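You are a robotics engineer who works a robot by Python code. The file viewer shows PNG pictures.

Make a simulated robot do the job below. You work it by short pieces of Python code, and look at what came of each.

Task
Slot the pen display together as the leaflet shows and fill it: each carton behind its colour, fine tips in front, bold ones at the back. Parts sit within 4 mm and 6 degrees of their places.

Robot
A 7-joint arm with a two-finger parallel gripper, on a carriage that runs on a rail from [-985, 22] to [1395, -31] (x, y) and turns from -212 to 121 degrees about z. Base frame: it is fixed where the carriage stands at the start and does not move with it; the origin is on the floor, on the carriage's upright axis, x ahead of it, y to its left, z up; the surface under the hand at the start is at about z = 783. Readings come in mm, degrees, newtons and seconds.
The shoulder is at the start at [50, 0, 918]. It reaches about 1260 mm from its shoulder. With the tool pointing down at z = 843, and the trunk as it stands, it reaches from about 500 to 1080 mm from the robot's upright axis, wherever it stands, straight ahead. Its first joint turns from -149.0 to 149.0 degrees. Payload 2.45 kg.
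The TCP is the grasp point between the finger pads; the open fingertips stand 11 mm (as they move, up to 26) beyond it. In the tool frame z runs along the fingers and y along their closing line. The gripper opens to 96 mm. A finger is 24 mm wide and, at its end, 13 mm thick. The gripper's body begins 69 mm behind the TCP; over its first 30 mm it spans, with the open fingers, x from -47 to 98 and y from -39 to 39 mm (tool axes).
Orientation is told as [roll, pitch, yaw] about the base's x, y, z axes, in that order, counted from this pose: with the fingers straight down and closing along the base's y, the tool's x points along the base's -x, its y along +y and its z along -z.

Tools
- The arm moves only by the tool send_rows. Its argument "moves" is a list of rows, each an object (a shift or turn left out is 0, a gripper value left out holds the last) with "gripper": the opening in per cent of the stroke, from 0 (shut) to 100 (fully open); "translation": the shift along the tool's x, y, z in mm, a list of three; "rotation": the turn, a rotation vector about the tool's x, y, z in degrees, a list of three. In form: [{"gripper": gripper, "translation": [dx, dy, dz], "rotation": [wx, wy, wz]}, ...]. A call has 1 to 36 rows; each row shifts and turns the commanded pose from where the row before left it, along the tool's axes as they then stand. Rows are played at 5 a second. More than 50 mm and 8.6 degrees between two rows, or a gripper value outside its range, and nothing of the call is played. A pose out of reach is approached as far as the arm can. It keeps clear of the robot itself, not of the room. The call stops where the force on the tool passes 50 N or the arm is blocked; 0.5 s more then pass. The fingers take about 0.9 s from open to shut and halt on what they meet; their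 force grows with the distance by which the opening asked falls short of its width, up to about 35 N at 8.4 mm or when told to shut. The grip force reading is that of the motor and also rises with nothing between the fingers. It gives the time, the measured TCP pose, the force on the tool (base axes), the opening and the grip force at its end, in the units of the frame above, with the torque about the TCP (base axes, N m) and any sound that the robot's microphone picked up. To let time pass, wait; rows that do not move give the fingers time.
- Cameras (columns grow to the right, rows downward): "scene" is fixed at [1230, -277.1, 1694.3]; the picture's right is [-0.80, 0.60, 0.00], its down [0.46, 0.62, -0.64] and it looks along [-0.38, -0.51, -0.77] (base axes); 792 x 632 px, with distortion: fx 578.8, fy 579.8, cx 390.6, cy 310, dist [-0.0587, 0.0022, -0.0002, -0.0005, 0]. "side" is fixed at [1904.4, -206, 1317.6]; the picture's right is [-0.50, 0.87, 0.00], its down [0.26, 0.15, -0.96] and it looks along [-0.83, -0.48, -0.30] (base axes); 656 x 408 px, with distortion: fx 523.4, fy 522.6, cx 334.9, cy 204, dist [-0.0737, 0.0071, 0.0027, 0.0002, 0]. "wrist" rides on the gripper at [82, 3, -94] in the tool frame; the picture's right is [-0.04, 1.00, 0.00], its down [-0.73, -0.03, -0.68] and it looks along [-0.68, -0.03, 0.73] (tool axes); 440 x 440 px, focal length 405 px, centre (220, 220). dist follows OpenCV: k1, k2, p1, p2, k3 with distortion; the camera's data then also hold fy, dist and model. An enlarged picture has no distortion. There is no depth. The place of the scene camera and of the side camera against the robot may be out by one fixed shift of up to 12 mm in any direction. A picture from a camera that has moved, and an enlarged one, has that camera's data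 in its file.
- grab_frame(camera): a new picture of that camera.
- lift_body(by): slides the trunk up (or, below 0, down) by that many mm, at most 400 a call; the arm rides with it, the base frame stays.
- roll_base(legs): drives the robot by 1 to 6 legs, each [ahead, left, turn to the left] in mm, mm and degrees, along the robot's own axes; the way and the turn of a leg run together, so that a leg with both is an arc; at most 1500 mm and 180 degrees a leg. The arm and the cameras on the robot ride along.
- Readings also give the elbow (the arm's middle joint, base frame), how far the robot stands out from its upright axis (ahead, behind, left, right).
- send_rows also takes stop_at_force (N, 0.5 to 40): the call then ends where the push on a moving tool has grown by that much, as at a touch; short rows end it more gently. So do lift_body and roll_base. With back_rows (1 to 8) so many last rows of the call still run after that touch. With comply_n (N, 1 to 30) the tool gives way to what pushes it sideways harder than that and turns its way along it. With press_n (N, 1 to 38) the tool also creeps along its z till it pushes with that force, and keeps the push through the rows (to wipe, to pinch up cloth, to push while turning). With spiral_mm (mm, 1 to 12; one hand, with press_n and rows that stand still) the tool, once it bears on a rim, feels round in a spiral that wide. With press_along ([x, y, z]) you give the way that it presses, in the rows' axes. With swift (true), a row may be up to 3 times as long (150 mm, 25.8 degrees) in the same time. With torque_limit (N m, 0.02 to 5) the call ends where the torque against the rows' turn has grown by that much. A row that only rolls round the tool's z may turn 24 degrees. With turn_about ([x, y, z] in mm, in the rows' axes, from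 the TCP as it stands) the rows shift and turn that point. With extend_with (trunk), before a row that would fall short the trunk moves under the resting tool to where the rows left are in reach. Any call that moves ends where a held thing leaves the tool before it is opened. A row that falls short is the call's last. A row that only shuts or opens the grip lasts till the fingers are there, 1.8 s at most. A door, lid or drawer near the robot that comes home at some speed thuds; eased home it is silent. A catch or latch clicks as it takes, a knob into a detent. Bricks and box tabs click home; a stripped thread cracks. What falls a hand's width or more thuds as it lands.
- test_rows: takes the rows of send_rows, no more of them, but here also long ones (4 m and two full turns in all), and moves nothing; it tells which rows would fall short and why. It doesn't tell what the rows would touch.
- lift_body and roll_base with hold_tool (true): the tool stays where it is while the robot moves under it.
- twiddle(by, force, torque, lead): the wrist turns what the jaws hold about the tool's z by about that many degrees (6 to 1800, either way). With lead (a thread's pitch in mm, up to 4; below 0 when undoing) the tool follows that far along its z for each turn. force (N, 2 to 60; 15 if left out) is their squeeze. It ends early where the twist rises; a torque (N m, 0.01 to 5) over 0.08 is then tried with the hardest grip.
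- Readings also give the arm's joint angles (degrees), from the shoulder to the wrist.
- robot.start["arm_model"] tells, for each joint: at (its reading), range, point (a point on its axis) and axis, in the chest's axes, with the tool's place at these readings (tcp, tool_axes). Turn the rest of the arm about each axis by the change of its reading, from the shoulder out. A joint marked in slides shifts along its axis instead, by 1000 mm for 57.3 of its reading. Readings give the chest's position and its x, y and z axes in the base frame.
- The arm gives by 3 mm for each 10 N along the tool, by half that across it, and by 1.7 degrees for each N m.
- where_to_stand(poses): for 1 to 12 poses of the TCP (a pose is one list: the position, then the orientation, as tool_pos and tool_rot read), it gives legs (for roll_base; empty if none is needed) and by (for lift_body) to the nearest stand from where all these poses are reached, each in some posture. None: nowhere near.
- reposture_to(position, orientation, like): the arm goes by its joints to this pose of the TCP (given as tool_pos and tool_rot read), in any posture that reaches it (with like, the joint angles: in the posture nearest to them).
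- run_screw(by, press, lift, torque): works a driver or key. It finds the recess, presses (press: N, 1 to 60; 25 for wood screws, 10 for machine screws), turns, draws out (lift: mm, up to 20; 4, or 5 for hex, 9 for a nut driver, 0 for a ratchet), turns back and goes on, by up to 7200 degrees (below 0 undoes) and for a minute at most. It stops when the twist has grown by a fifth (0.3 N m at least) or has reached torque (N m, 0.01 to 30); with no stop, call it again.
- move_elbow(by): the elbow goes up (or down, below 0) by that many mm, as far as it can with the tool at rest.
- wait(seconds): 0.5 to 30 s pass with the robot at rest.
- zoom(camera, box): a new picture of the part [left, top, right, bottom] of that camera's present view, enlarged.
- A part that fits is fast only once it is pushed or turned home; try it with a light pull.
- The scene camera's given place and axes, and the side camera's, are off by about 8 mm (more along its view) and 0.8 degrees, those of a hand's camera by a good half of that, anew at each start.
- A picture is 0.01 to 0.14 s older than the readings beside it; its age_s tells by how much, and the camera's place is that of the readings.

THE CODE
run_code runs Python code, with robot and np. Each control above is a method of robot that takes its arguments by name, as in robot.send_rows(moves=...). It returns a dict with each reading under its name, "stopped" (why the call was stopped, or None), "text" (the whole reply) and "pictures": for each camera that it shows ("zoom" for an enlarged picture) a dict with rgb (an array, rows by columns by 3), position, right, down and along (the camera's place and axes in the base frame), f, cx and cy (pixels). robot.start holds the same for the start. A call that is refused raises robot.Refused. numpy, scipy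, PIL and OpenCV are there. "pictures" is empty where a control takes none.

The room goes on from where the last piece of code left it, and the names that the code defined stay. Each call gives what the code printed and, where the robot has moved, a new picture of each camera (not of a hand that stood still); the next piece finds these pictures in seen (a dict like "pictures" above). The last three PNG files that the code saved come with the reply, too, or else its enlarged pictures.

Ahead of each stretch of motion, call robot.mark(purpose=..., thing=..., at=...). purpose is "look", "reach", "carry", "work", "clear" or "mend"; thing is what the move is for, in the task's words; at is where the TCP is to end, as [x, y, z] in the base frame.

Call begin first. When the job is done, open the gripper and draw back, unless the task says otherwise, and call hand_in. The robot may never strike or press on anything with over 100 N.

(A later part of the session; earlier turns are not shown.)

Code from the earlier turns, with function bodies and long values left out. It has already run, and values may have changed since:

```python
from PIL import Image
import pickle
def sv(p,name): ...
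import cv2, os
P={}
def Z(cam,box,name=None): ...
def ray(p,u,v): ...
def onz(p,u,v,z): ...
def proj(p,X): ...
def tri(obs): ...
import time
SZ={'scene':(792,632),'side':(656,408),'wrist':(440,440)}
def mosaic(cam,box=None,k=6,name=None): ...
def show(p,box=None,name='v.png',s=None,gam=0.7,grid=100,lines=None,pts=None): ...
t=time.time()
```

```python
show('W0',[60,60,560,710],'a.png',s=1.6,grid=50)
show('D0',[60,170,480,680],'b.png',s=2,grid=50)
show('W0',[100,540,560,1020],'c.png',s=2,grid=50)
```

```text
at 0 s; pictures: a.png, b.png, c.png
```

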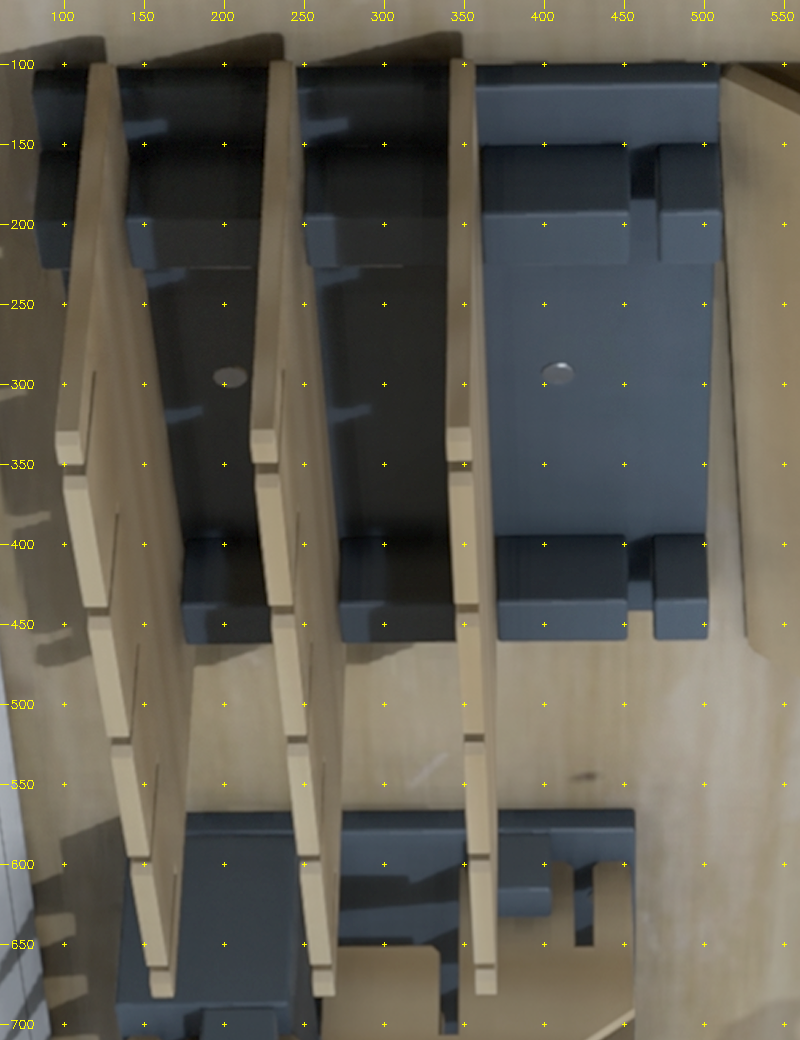

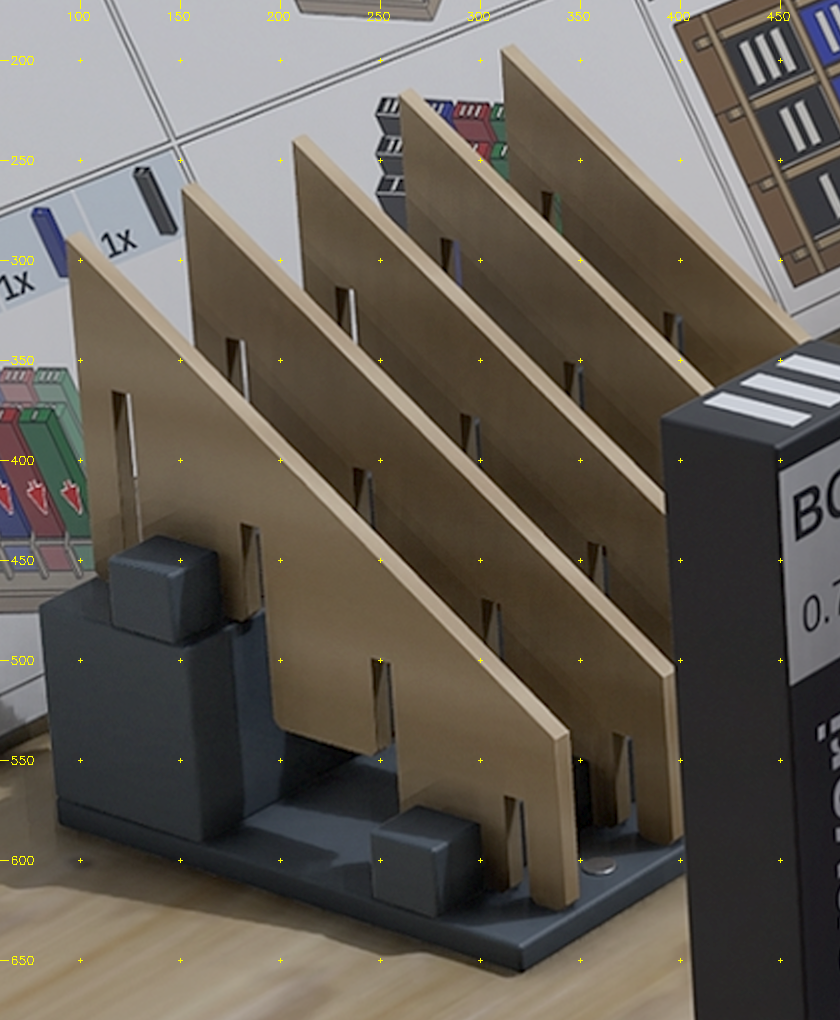

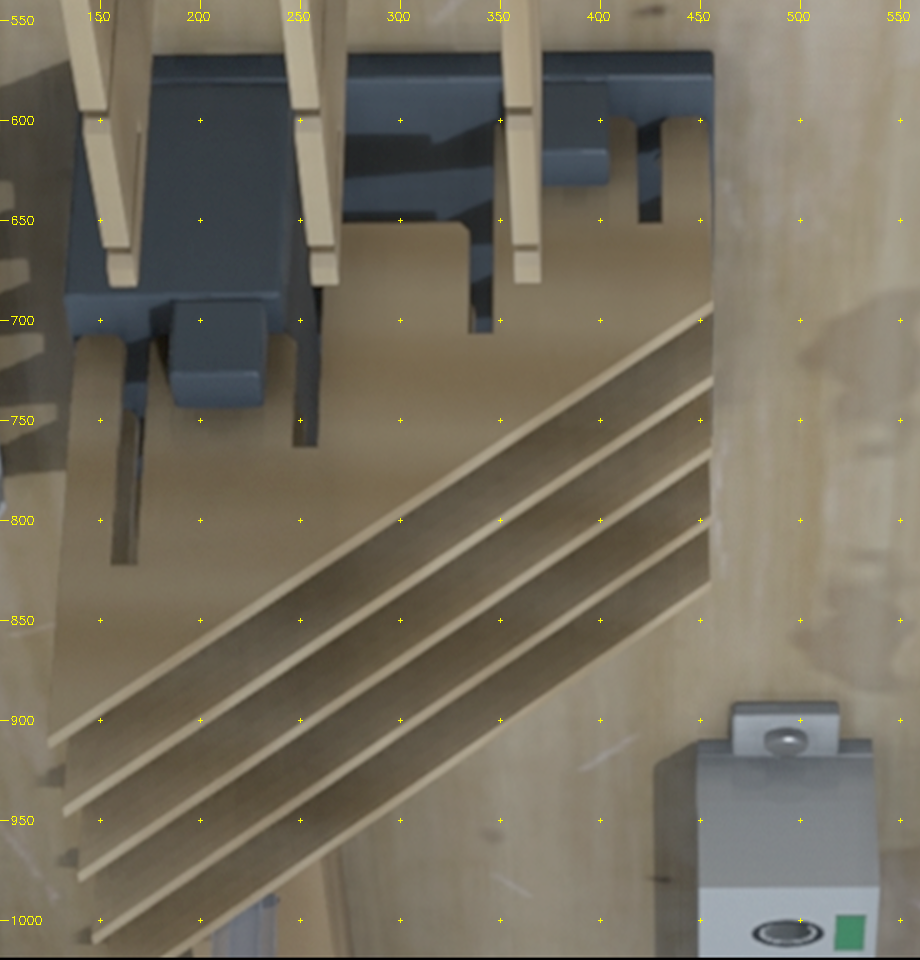

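```python
from scipy.optimize import least_squares
from scipy.spatial.transform import Rotation as R
OBS={}
def add(pic,box0,s,d):
    for k,(X,Y) in d.items(): OBS.setdefault(k,{})[pic]=(box0[0]+X/s,box0[1]+Y/s)
add('S0',(980,440),1.25,dict(b_tb_p=(482,678),b_tb_m=(1067,175),b_bb_p=(474,849),b_bb_m=(1031,354),b_t3_p=(362,573),b_t3_m=(951,86),b_t2_p=(273,543),b_t2_m=(855,70),b_t1_p=(190,514),b_t0_p=(155,528),
   f_n0=(151,393),f_n1=(290,307),f_n2=(425,224),f_n3=(555,143),f_n4=(681,64), f_n0b=(165,384), f_n4b=(695,57),f_bp=(28,369)))
add('W0',(490,20),1.5,dict(b_tb_m=(975,393),b_bb_m=(877,30),b_tb_p=(954,960),b_t3_m=(745,417),b_t3_p=(765,977),b_t2_m=(551,339),b_t2_p=(605,899),b_t1_p=(451,825),b_t0_p=(381,745),
   f_n0=(273,772),f_n1=(275,668),f_n2=(278,556),f_n3=(281,431),f_n4=(285,299),f_bp=(57,665)))
add('D0',(380,150),1.25,dict(b_tb_p=(953,245),b_tb_m=(1133,31),b_bb_p=(949,482),b_bb_m=(1127,240),b_t2_m=(948,60)))
add('S0',(800,80),1.5,dict(screw1=(611,635),rk1=(995,549),rk2=(353,900)))
add('W0',(60,60),1.6,dict(screw1=(557,374),rk1=(718,84)))
cs=dict(K3=(108,427),G2=(329,308),R1=(538,194),B2=(737,85),R2=(195,578),G1=(420,451),B3=(633,331),K1=(836,217),B1=(287,741),R3=(517,610),K2=(735,476),G3=(941,355))
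cd=dict(K3=(97,271),G2=(244,187),R1=(379,119),B2=(501,54),R2=(262,308),G1=(405,228),B3=(536,153),K1=(654,86),B1=(437,355),R3=(576,268),K2=(700,189),G3=(813,118))
add('S0',(130,680),1,cs); add('D0',(380,150),1.25,cd)
add('S0',(130,340),1.5,dict(screw2=(437,908),d0_top=(38,293),d1_top=(174,226),d2_top=(310,164),d3_top=(442,102),d4_top=(571,40),d0_fr=(352,873),d1_fr=(486,804),d4_fr=(872,601),rk3=(957,673)))
add('D0',(60,170),2,dict(screw2=(598,864),d0_top=(73,235),d1_top=(190,185),d2_top=(300,138),d3_top=(407,91),d4_top=(509,47),d0_fr=(562,736),d1_fr=(668,672)))
add('W0',(100,540),2,dict(d4_top=(49,743),d3_top=(65,812),d2_top=(80,877),d1_top=(93,940),d4_fr=(712,307),d1_fr=(710,522),d0_fr=(709,586),rk3=(713,74)))
CORR={'scene':np.zeros(6),'side':np.zeros(6),'wrist':np.zeros(6)}
def cp(p,c=None):
    if isinstance(p,str): p=P[p]
    if c is None: c=CORR[p['cam']]
    A=np.stack([p['right'],p['down'],p['along']],1); U,_,Vt=np.linalg.svd(A); A=U@Vt
    B=A@R.from_rotvec(np.radians(c[3:])).as_matrix()
    q=dict(p); q.update(position=np.array(p['position'])+A@c[:3],right=B[:,0],down=B[:,1],along=B[:,2]); return q
def BA(extra=None,verbose=True):
    names=[k for k in OBS if len(OBS[k])>=2]
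    X0=np.array([tri([(cp(n),*uv) for n,uv in OBS[k].items()])[0] for k in names])
    cams=['scene','side','wrist']; sig={'scene':[8,8,12,.6,.6,.6],'side':[8,8,12,.6,.6,.6],'wrist':[3,3,4,.35,.35,.35]}
    def f(x):
        C={c:x[6*i:6*i+6] for i,c in enumerate(cams)}; X=dict(zip(names,x[18:].reshape(-1,3)))
        Q={n:cp(n,C[P[n]['cam']]) for n in set(n for k in names for n in OBS[k])}
        r=[C[c]/sig[c] for c in cams]
        for k in names:
            for n,uv in OBS[k].items(): r.append((proj(Q[n],X[k])[0]-uv)/1.5)
        if extra: r.append(np.array(extra(X)))
        return np.concatenate(r)
    s=least_squares(f,np.concatenate([CORR[c] for c in cams]+[X0.ravel()]),loss='soft_l1')
    for i,c in enumerate(cams): CORR[c]=s.x[6*i:6*i+6]
    X=dict(zip(names,s.x[18:].reshape(-1,3)))
    if verbose:
        print({c:np.round(v,2).tolist() for c,v in CORR.items()})
        for k in names: print(k,X[k],{n:round(float(np.linalg.norm(proj(cp(n),X[k])[0]-uv)),1) for n,uv in OBS[k].items()})
    return X
def ex(X):
    zc=np.array([X[k][2] for k in cs]); zd=np.array([X['d%d_top'%i][2] for i in range(5)])
    return list((zc-zc.mean())/0.4)+list((zd-zd.mean())/.5)+[(X['b_bb_p'][2]-783)/2,(X['b_bb_m'][2]-X['b_bb_p'][2])/.4,(X['b_tb_p'][2]-X['b_tb_m'][2])/.3,(X['b_t3_p'][2]-X['b_t3_m'][2])/.3,(X['b_t3_p'][2]-X['b_tb_p'][2])/.3,(X['screw1'][2]-X['screw2'][2])/.5]+list((X['b_tb_p']-X['b_bb_p'])[:2]/.4)+list((X['b_tb_m']-X['b_bb_m'])[:2]/.4)
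X=BA(ex)
```

```text
{'scene': [0.69, -5.92, -15.73, 0.48, -0.16, -0.39], 'side': [3.97, -1.73, -0.14, 0.06, -0.09, 0.21], 'wrist': [-0.33, -0.42, 2.38, 0.12, -0.33, 0.38]}
b_tb_p [ 901.2 -676.4  862.1] {'S0': 0.8, 'W0': 0.2, 'D0': 0.9}
b_tb_m [ 692.8 -706.9  862.1] {'S0': 2.4, 'W0': 0.0, 'D0': 0.6}
b_bb_p [ 901.2 -676.4  783. ] {'S0': 0.2, 'D0': 0.3}
b_bb_m [ 692.5 -706.9  783. ] {'S0': 1.6, 'W0': 0.3, 'D0': 0.6}
b_t3_p [ 906.7 -715.1  862.3] {'S0': 0.7, 'W0': 0.7}
b_t3_m [ 698.  -745.2  862.3] {'S0': 0.1, 'W0': 0.1}
b_t2_p [ 911.2 -745.   842.5] {'S0': 0.5, 'W0': 0.6}
b_t2_m [ 702.3 -775.1  842.5] {'S0': 0.5, 'W0': 0.2, 'D0': 1.4}
b_t1_p [ 915.5 -775.   822.6] {'S0': 0.0, 'W0': 0.0}
b_t0_p [ 917.7 -788.2  802.1] {'S0': 0.5, 'W0': 0.6}
f_n0 [ 900.6 -814.2  817.1] {'S0': 0.2, 'W0': 0.2}
f_n1 [ 856.4 -815.4  817.3] {'S0': 0.4, 'W0': 0.4}
f_n2 [ 812.2 -816.5  817.6] {'S0': 0.8, 'W0': 0.7}
f_n3 [ 767.9 -817.8  817.3] {'S0': 0.2, 'W0': 0.1}
f_n4 [ 723.8 -818.9  817.7] {'S0': 0.2, 'W0': 0.2}
f_bp [ 910.4 -859.8  784.5] {'S0': 0.8, 'W0': 0.8}
screw1 [ 800.  -897.3  789.1] {'S0': 0.1, 'W0': 0.1}
rk1 [ 711.5 -865.6  788.4] {'S0': 0.7, 'W0': 0.5}
K3 [1184.3 -780.4  936.8] {'S0': 0.5, 'D0': 1.9}
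G2 [1122.5 -778.9  937.1] {'S0': 0.9, 'D0': 2.1}
R1 [1060.8 -777.6  937. ] {'S0': 0.3, 'D0': 0.4}
B2 [ 998.9 -776.4  937. ] {'S0': 0.3, 'D0': 0.4}
R2 [1185.2 -728.9  937.1] {'S0': 0.3, 'D0': 0.7}
G1 [1123.6 -727.6  936.9] {'S0': 0.1, 'D0': 0.4}
B3 [1062.  -725.9  937. ] {'S0': 0.2, 'D0': 0.2}
K1 [1000.4 -724.4  937. ] {'S0': 0.1, 'D0': 0.2}
B1 [1186.7 -677.1  936.9] {'S0': 0.7, 'D0': 1.1}
R3 [1125.5 -674.8  937.1] {'S0': 0.4, 'D0': 0.7}
K2 [1063.  -674.4  937. ] {'S0': 0.2, 'D0': 0.3}
G3 [1001.5 -672.9  937. ] {'S0': 0.1, 'D0': 0.2}
screw2 [1103.6 -896.6  789. ] {'S0': 0.3, 'D0': 0.3}
d0_top [ 1116.4 -1002.8   896.8] {'S0': 0.2, 'D0': 0.3}
d1_top [ 1086.2 -1002.4   896.8] {'S0': 0.9, 'D0': 0.8, 'W0': 0.4}
d2_top [ 1056.3 -1001.5   896.7] {'S0': 0.1, 'D0': 0.0, 'W0': 0.3}
d3_top [ 1026.4 -1000.7   896.8] {'S0': 0.2, 'D0': 0.3, 'W0': 0.1}
d4_top [  996.4 -1000.1   896.9] {'S0': 0.1, 'D0': 0.1, 'W0': 0.1}
d0_fr [1118.4 -890.8  822.8] {'S0': 1.2, 'D0': 1.1, 'W0': 0.4}
d1_fr [1088.8 -889.9  823.1] {'S0': 0.1, 'D0': 0.3, 'W0': 0.3}
d4_fr [ 999.3 -887.6  823.1] {'S0': 0.0, 'W0': 0.0}
rk3 [ 984.5 -885.7  786.6] {'S0': 1.1, 'W0': 1.3}
at 0 s; pictures: none, as the robot has not moved
```

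```python
def B(pic,box0,s,X_,Y_,z): return onz(cp(pic),box0[0]+X_/s,box0[1]+Y_/s,z)
def onplane(pic,box0,s,X_,Y_,p0,n):
    o,d=ray(cp(pic),box0[0]+X_/s,box0[1]+Y_/s); n=np.array(n,float); return o+d*((np.array(p0)-o)@n)/(d@n)
def Rz(a): return R.from_euler('z',a,degrees=True).as_matrix()
bo=np.array([796.95,-691.65,783]); ba=np.degrees(np.arctan2(30.5,208.55)); print(ba)
tb=lambda x:(x-bo)@Rz(ba)
for k in X:
    if k[0:2]=='b_': print(k,tb(X[k]))
for q in [(898,422),(924,420),(891,952),(911,950)]: print('slot4 W',tb(B('W0',(490,20),1.5,*q,862.2)))
for q in [(458,629),(473,641),(1012,154),(1027,165)]: print('slot4 S',tb(B('S0',(980,440),1.25,*q,862.2)))
for q in [(698,343),(724,874)]: print('slot3 W',tb(B('W0',(490,20),1.5,*q,842.5)))
for q in [(511,267),(568,801)]: print('slot2 W',tb(B('W0',(490,20),1.5,*q,822.6)))
for q in [(330,197),(414,731)]: print('slot1 W',tb(B('W0',(490,20),1.5,*q,802.4)))
# panel tops
add('S0',(800,80),1.5,dict(p0_e=(196,553),p1_e=(121,461),p2_e=(47,373),p0_m=(914,195),p1_m=(833,110),p2_m=(754,34)))
add('W0',(60,60),1.6,dict(p0_e=(486,981),p1_e=(323,984),p2_e=(162,984),p0_m=(459,450),p1_m=(264,452),p2_m=(70,454)))
for k in ['p0_e','p1_e','p2_e','p0_m','p1_m','p2_m']: print(k,tri([(cp(n),*uv) for n,uv in OBS[k].items()]))
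# carton R1 corners
for q in [(456,199),(579,132),(622,198),(498,264)]: print('R1',B('S0',(130,680),1,*q,936.5))
# divider d4 profile on its -x face
n=Rz(1.45)[:,0]
for q in [(49,747),(712,312),(712,120),(662,120),(662,222),(638,222),(494,332),(469,332),(469,222),(318,446),(293,446),(137,564),(111,564),(75,336)]:
    print('d4',q,onplane('W0',(100,540),2,*q,X['d4_top']-n*2.5,n))
for q in [(66,237),(556,740),(569,910),(530,905),(523,799),(504,796),(390,661),(371,658),(377,753),(274,724),(259,527),(240,524),(245,620),(131,394),(112,392)]:
    print('d0',q,onplane('D0',(60,170),2,*q,X['d0_top']+n*2.5,n))
```

```text
8.320401992296034
b_tb_p [105.4   0.   79.1]
b_tb_m [-105.3   -0.    79.1]
b_bb_p [105.3  -0.    0. ]
b_bb_m [-105.6   -0.     0. ]
b_t3_p [105.2 -39.1  79.3]
b_t3_m [-105.6  -38.7   79.3]
b_t2_p [105.4 -69.3  59.5]
b_t2_m [-105.7  -68.9   59.5]
b_t1_p [105.2 -99.6  39.6]
b_t0_p [ 105.5 -113.    19.1]
slot4 W [-99.1 -12.9  79.2]
slot4 W [-98.9  -8.5  79.2]
slot4 W [ 99.  -12.9  79.2]
slot4 W [98.9 -8.9 79.2]
slot4 S [100.  -12.8  79.2]
slot4 S [99.8 -8.1 79.2]
slot4 S [-99.7 -13.5  79.2]
slot4 S [-99.7  -8.6  79.2]
slot3 W [-99.6 -43.4  59.5]
slot3 W [ 98.5 -43.7  59.5]
slot2 W [-100.1  -73.6   39.6]
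slot2 W [ 99.2 -73.8  39.6]
slot1 W [ -99.8 -104.5   19.4]
slot1 W [  99.9 -105.    19.4]
p0_e (array([ 894.7, -915.9,  865.4]), [0.7, 0.7])
p1_e (array([ 893.8, -947.8,  865.7]), [0.6, 0.6])
p2_e (array([ 893.2, -979.6,  865.5]), [0.7, 0.7])
p0_m (array([ 704.6, -910.5,  866.3]), [0.3, 0.3])
p1_m (array([ 703.3, -942.5,  866.9]), [0.0, 0.0])
p2_m (array([ 702.8, -974.1,  866.6]), [0.2, 0.2])
R1 [1079.1 -789.3  936.5]
R1 [1041.6 -788.7  936.5]
R1 [1043.1 -763.4  936.5]
R1 [1080.1 -764.8  936.5]
d4 (49, 747) [ 993.9 -999.7  898.5]
d4 (712, 312) [ 991.  -887.5  827.9]
d4 (712, 120) [ 991.  -886.6  792.3]
d4 (662, 120) [ 991.2 -895.7  792. ]
d4 (662, 222) [ 991.2 -896.   811.2]
d4 (638, 222) [ 991.3 -900.3  811.1]
d4 (494, 332) [ 992.  -925.9  830.3]
d4 (469, 332) [ 992.1 -930.3  830.2]
d4 (469, 222) [ 992.1 -930.6  810.1]
d4 (318, 446) [ 992.8 -956.4  849.5]
d4 (293, 446) [ 992.9 -960.7  849.4]
d4 (137, 564) [ 993.5 -986.8  868.9]
d4 (111, 564) [ 993.6 -991.3  868.8]
d4 (75, 336) [  993.9 -1000.3   828.8]
d0 (66, 237) [ 1118.8 -1002.2   897.5]
d0 (556, 740) [1116.1 -894.   820. ]
d0 (569, 910) [1116.1 -893.4  786.1]
d0 (530, 905) [1116.3 -902.5  784.9]
d0 (523, 799) [1116.3 -902.5  806.3]
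d0 (504, 796) [1116.4 -906.9  805.8]
d0 (390, 661) [1117.1 -931.6  827.3]
d0 (371, 658) [1117.2 -936.1  826.9]
d0 (377, 753) [1117.2 -936.3  807.7]
d0 (274, 724) [1117.8 -960.8  808. ]
d0 (259, 527) [1117.8 -960.7  847.9]
d0 (240, 524) [1117.9 -965.2  847.5]
d0 (245, 620) [1117.9 -965.9  828. ]
d0 (131, 394) [1118.5 -989.4  868.6]
d0 (112, 392) [1118.6 -994.   868.1]
at 0 s; pictures: none, as the robot has not moved
```

```python
Z('scene',[560,0,692,105],'g0');Z('side',[365,15,475,115],'g1')
mosaic('wrist',None,k=2,name='W0f'); show('W0f',name='c.png')
poses=[[800,-913,870,0,0,1.5],[798,-978,870,0,0,1.5],[800,-700,960,0,0,-171.7],[810,-795,880,0,0,-171.7],[1117,-945,860,0,0,91.4],[997,-945,1000,0,0,91.4],[1186,-677,1130,0,0,91.4],[1184,-780,940,0,0,1.4],[720,-730,1170,0,0,8.3],[880,-700,1170,0,0,8.3]]
print(robot.where_to_stand(poses=poses)['text'])
```

```text
legs: [[807.9, -18.0, 0.0]]
by: 200.0
at 0 s; pictures: scene, wrist, side, g0.png, g1.png, c.png
```

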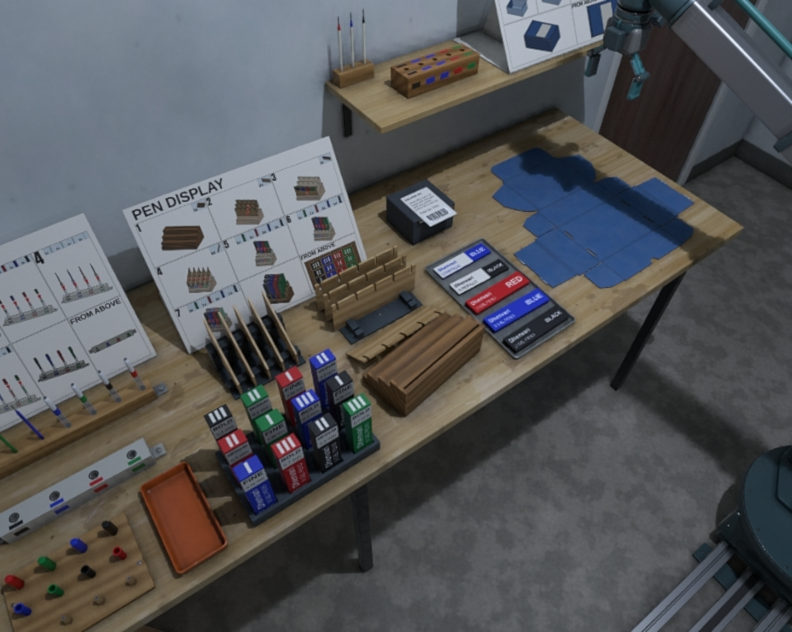

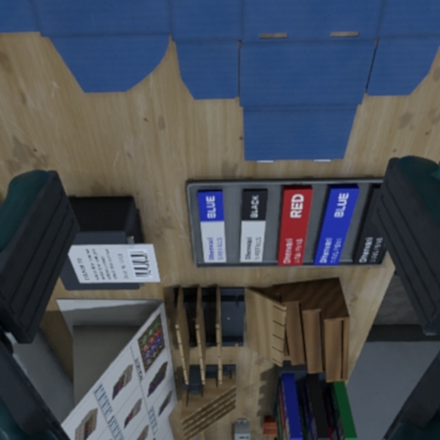

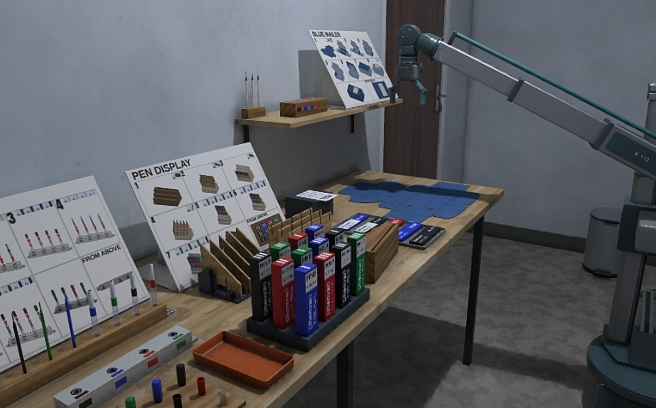

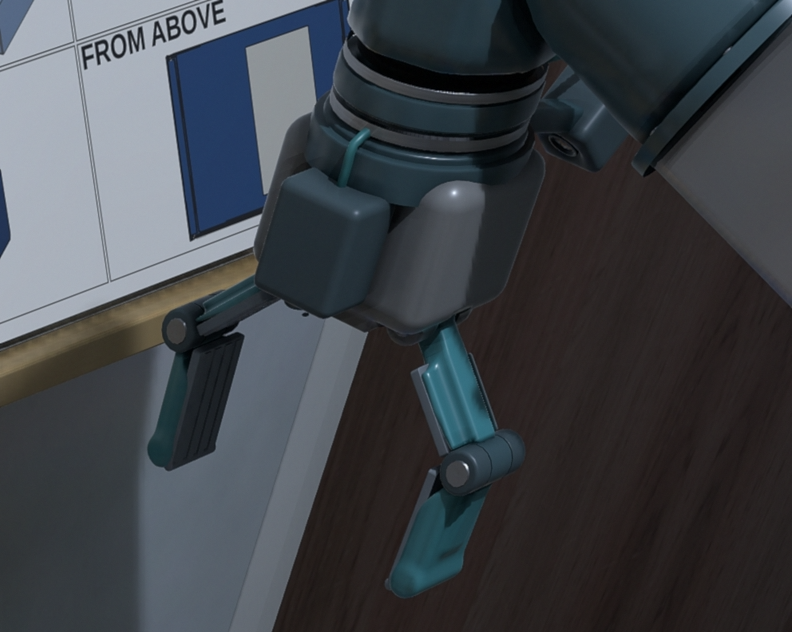

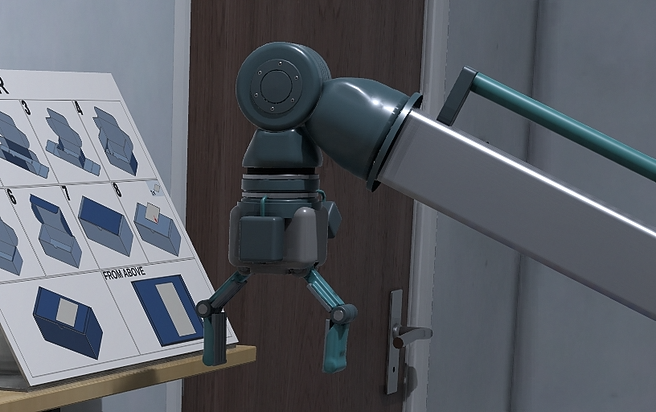

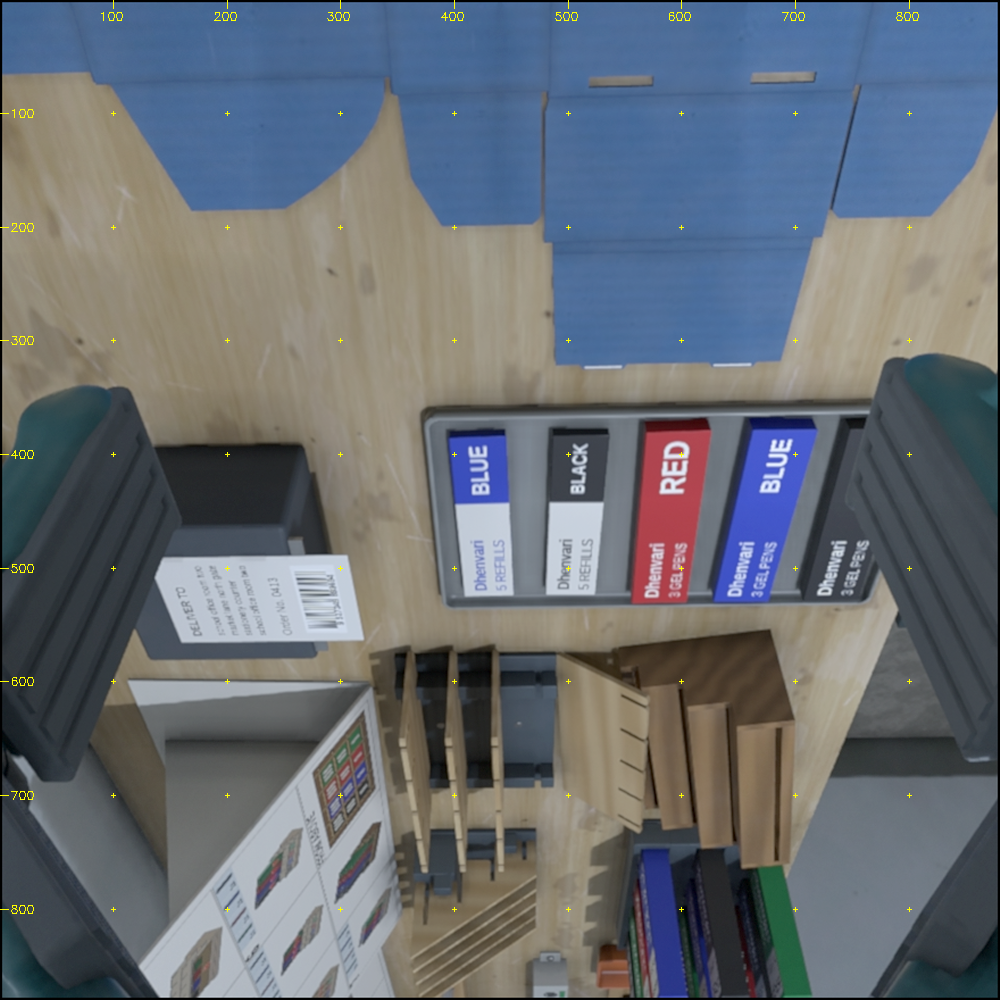

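```python
ST=robot.start
mosaic('wrist',[0,160,100,350],name='FL0'); mosaic('wrist',[350,145,440,340],name='FR0')
show('FL0',name='a.png',gam=0.5,grid=50,s=0.9); show('FR0',name='b.png',gam=0.5,grid=50,s=0.9)
w=ST['pictures']['wrist']; print({k:(np.array(v).tolist()) for k,v in w.items() if k!='rgb'}); print(ST['tool_pos'],ST['tool_rot'])
```

```text
{'position': [150.8, -878.8, 1221.3], 'right': [0.0392, 0.9992, -0.0045], 'down': [0.733, -0.0257, 0.6798], 'along': [0.679, -0.03, -0.7334], 'f': 405.2, 'cx': 220.0, 'cy': 220.0, 'age_s': 0.033}
[233.5, -883.2, 1128.7] [-0.2, 0.0, 0.0]
at 0 s; pictures: a.png, b.png
```

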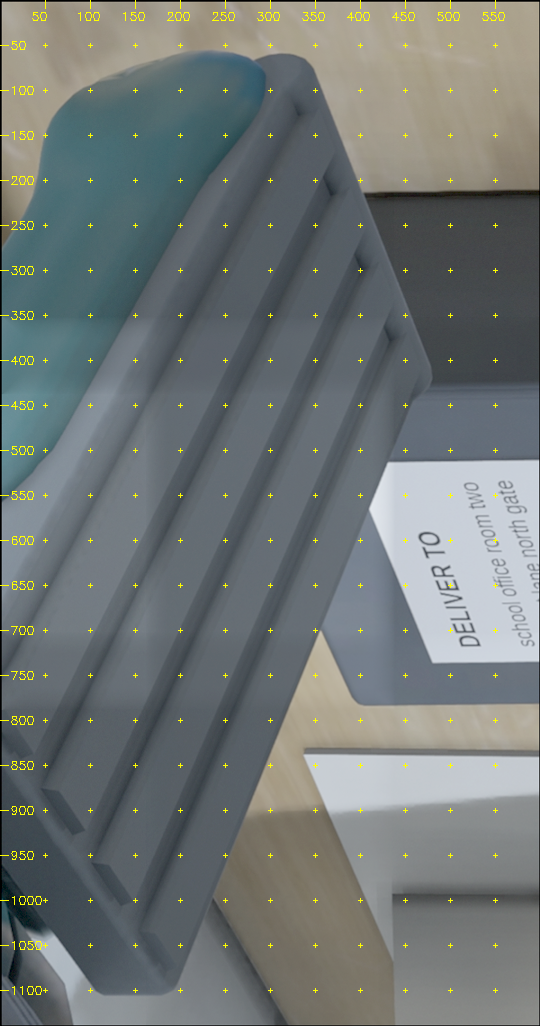

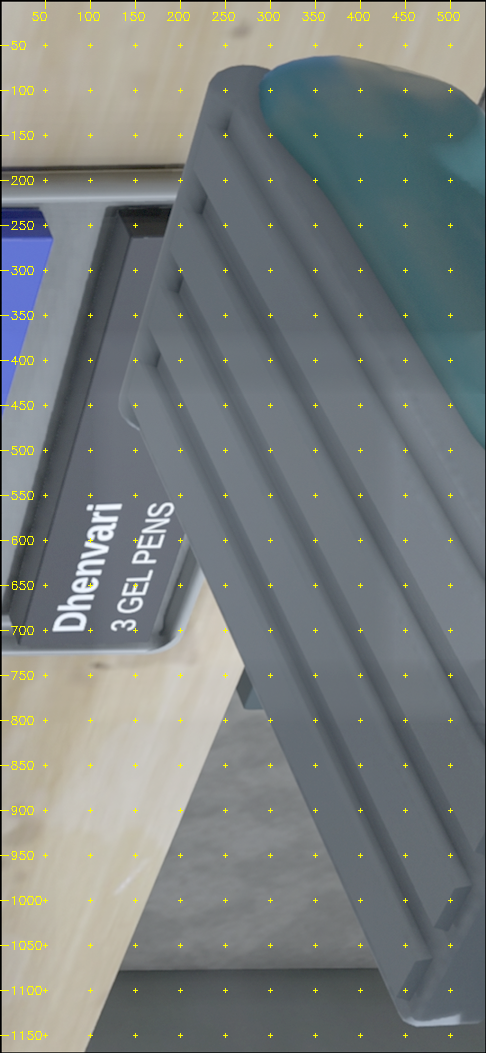

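```python
def show2(items,name):
    ims=[]
    for it in items:
        show(**it,name='_t.png'); ims.append(np.array(Image.open('_t.png')))
    os.remove('_t.png')
    H=max(i.shape[0] for i in ims)
    Image.fromarray(np.concatenate([np.pad(i,((0,H-i.shape[0]),(0,0),(0,0))) for i in ims],1)).save(name)
def enh(n,lo=20,hi=90):
    q=dict(P[n]); q['rgb']=((q['rgb'].astype(float)-lo)/(hi-lo)*255).clip(0,255).astype(np.uint8); return q
show2([dict(p=enh('FL0'),box=[250,40,500,480],s=2,gam=1,grid=50),dict(p=enh('FR0'),box=[100,60,350,500],s=2,gam=1,grid=50)],'a.png')
show2([dict(p=enh('FL0'),box=[0,780,250,1130],s=2,gam=1,grid=50),dict(p=enh('FR0'),box=[290,820,540,1170],s=2,gam=1,grid=50)],'b.png')
```

```text
at 0 s; pictures: a.png, b.png
```

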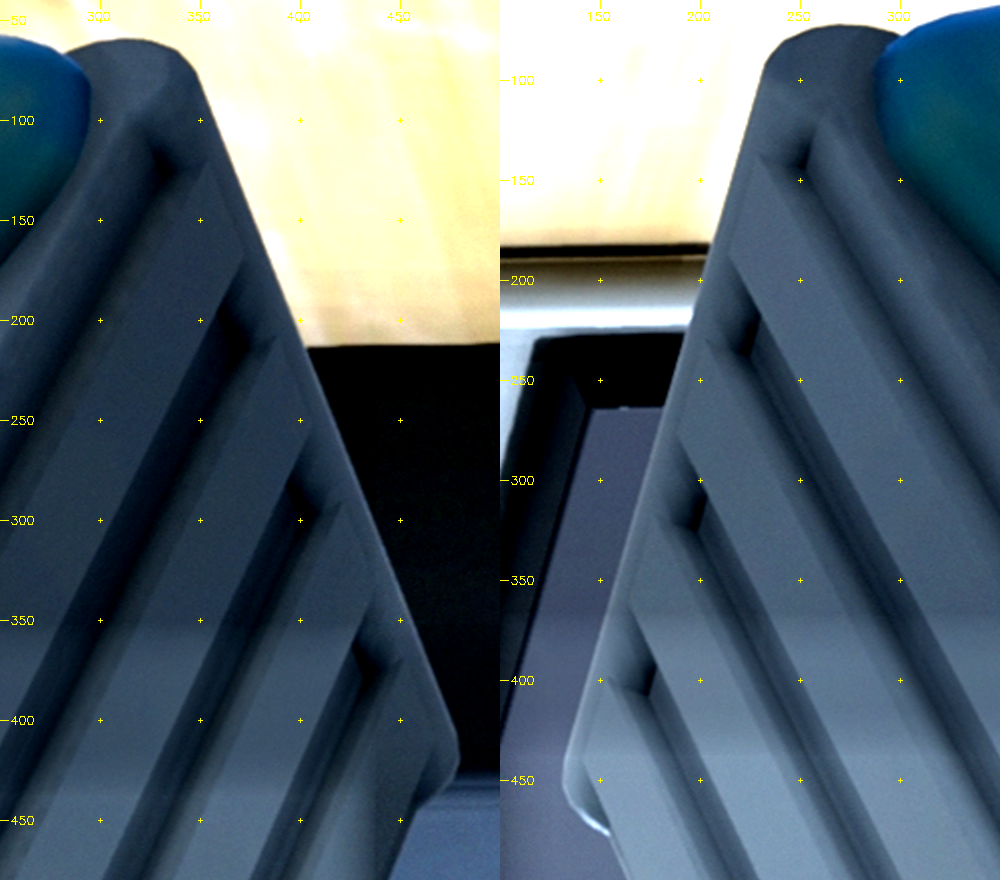

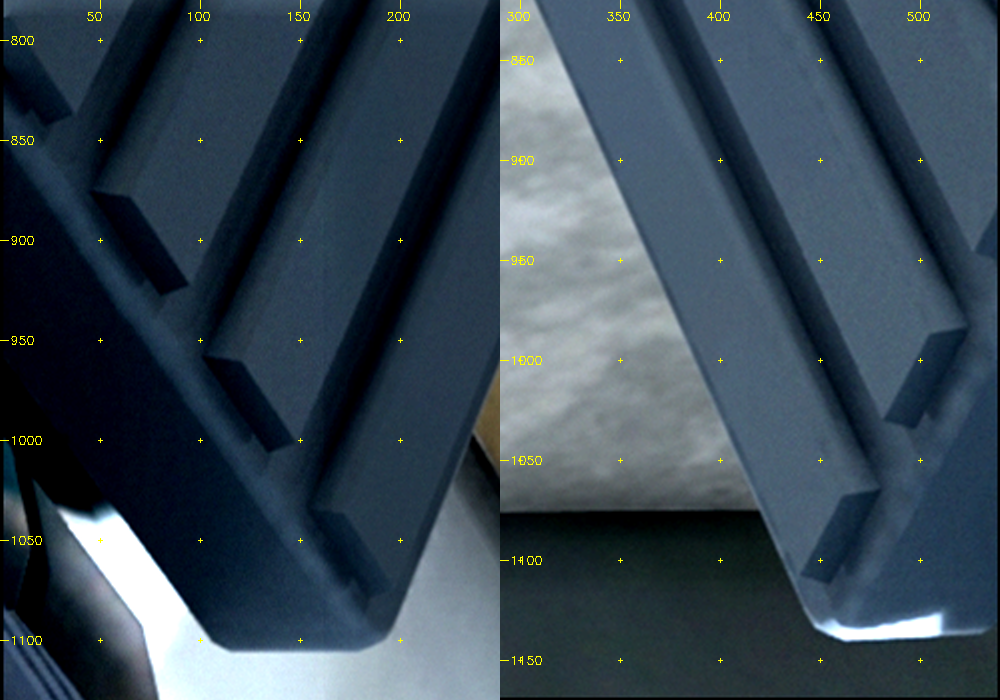

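```python
R0=np.diag([-1.,1.,-1.])
def Rt(rpy): return R.from_euler('xyz',rpy,degrees=True).as_matrix()@R0
def totool(p,st):
    M=Rt(st['tool_rot']); t=np.array(st['tool_pos'])
    q=dict(p); q.update(position=M.T@(np.array(p['position'])-t),right=M.T@p['right'],down=M.T@p['down'],along=M.T@p['along']); return q
np.set_printoptions(precision=2,suppress=True)
q=totool(P['FL0'],ST); print(q['position'],np.round(q['right'],4).tolist(),np.round(q['down'],4).tolist(),np.round(q['along'],4).tolist())
FP={'FL0':[((250,40),[(207,162),(245,255),(275,338),(311,423),(340,503),(373,585),(402,660),(430,735)]),((0,780),[(130,196),(187,286),(243,360),(293,444),(346,513),(390,590)])],
    'FR0':[((100-250,60),[(759,155),(731,255),(706,338),(680,435),(657,510),(631,595),(609,675),(585,755)]),((290-250,820),[(932,333),(885,420),(842,495),(803,575)])]}
for c in [np.zeros(6),CORR['wrist']]:
  for n,sg in [('FL0',-1),('FR0',1)]:
    q=totool(cp(n,c),ST); out=[]
    for b0,pts in FP[n]:
        for a,b in pts:
            o,d=ray(q,b0[0]+a/2,b0[1]+b/2); x=o+d*(sg*47.9-o[1])/d[1]; out.append(x[[0,2]].round(1).tolist())
    print(n,out)
```

```text
[ 82.7    4.08 -92.61] [-0.0392, 0.9992, 0.001] [-0.733, -0.0281, -0.6797] [-0.679, -0.0274, 0.7335]
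FL0 [[9.8, 5.9], [6.8, 6.0], [4.1, 5.9], [1.1, 6.1], [-1.7, 6.0], [-4.7, 6.1], [-7.5, 6.1], [-10.4, 6.0], [5.6, -36.9], [2.6, -37.0], [-0.2, -36.8], [-3.1, -37.0], [-6.0, -36.8], [-8.8, -37.0]]
FR0 [[15.3, -0.5], [12.5, -0.6], [10.1, -0.6], [7.2, -0.7], [4.8, -0.7], [2.0, -0.7], [-0.5, -0.7], [-3.3, -0.7], [6.4, -40.9], [3.6, -40.9], [1.1, -40.8], [-1.5, -40.9]]
FL0 [[10.6, 6.3], [7.6, 6.3], [5.0, 6.2], [2.0, 6.3], [-0.6, 6.2], [-3.5, 6.2], [-6.3, 6.2], [-9.0, 6.1], [6.4, -35.8], [3.5, -35.9], [0.8, -35.8], [-2.0, -35.9], [-4.8, -35.8], [-7.5, -36.0]]
FR0 [[12.4, 3.6], [9.5, 3.6], [6.9, 3.6], [4.0, 3.6], [1.5, 3.7], [-1.4, 3.8], [-4.1, 3.7], [-7.0, 3.8], [3.0, -37.5], [0.1, -37.4], [-2.5, -37.4], [-5.2, -37.4]]
at 0 s; pictures: none, as the robot has not moved
```

```python
robot.mark(purpose='reach',thing='plain panel',at=[933,-899,1129])
r=robot.lift_body(by=200,hold_tool=True); print(r['text'])
r=robot.roll_base(legs=[[700,-12,0]]); print(r['text']); LAST=r
```

```text
clock: 3.6
tool_pos: [233.6, -883.2, 1128.9]
tool_rot: [-0.2, 0.0, 0.0]
force: [-0.1, 0.2, -0.6]
wrist_torque: [-0.02, -0.01, 0.03]
finger_gap: 95.8
finger_force: 0.1
joint angles: [78.2, 104.3, 14.1, 12.9, 0.0, -104.1, -78.2]
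elbow: [215.3, -784.3, 1322.5]
trunk travel left (down, up): [-623.0, 87.0]
robot x, y, heading: [-2.0, -3.7, -0.3]
stands out: [1607.0, 1197.0, 255.0, 952.0]
chest position: [-0.6, 0.1, 1116.9]
chest axes: [[1.0, 0.0, 0.0], [0.0, 1.0, 0.0], [0.0, 0.0, 1.0]]
clock: 7.8
tool_pos: [936.9, -898.0, 1128.3]
tool_rot: [-0.3, -0.1, 0.2]
force: [-0.2, -0.5, 0.6]
wrist_torque: [0.0, 0.01, 0.0]
finger_gap: 95.8
finger_force: 0.1
joint angles: [78.2, 104.3, 14.1, 12.9, 0.0, -104.1, -78.2]
elbow: [917.5, -799.6, 1323.6]
trunk travel left (down, up): [-621.0, 89.0]
robot x, y, heading: [703.2, -14.9, 0.2]
stands out: [906.0, 1899.0, 255.0, 953.0]
chest position: [701.3, -16.1, 1115.7]
chest axes: [[1.0, 0.0029, 0.0001], [-0.0029, 1.0, 0.0002], [-0.0001, -0.0002, 1.0]]
at 8 s; pictures: scene, wrist, side
```

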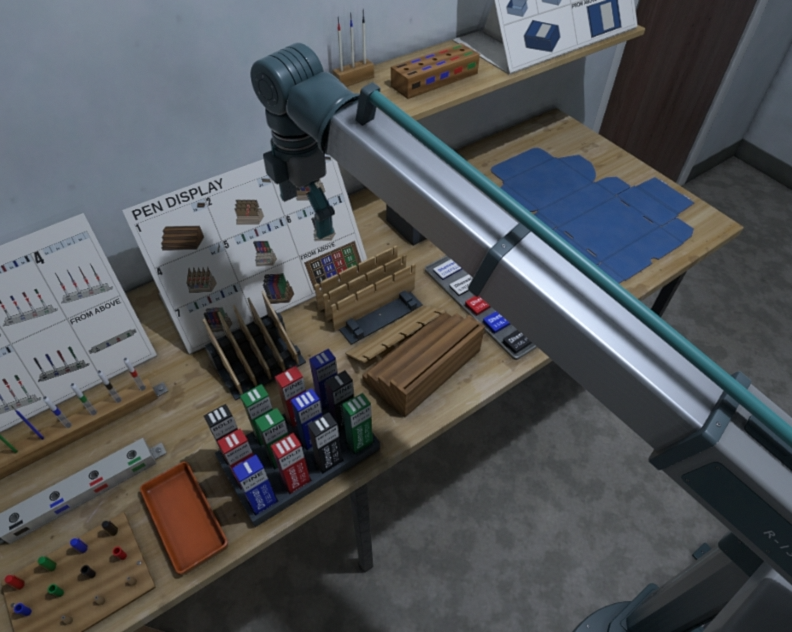

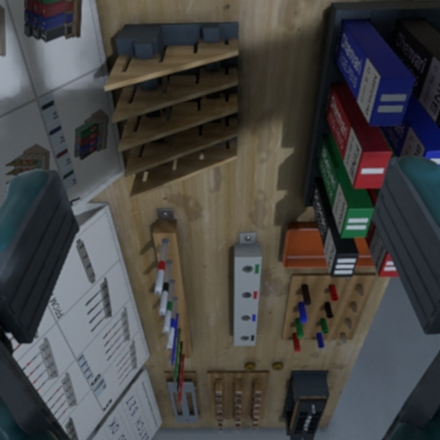

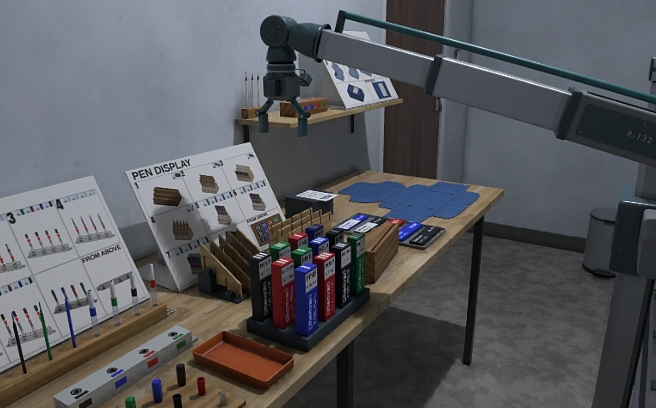

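```python
STS={'W0':ST,'FL0':ST,'FR0':ST}
mosaic('wrist',[90,10,440,290],k=4,name='W1'); STS['W1']=LAST
show('W1',[20,0,720,780],'a.png',s=1.3,grid=50); show('W1',[850,20,1400,1100],'b.png',s=1,grid=50)
Z('scene',[235,135,367,240],'G1s'); Z('side',[230,75,339,143],'G1d')
show2([dict(p='G1s',s=1,grid=50),dict(p='G1d',s=1,grid=50)],'c.png')
```

```text
at 8 s; pictures: G1s.png, G1d.png, c.png
```

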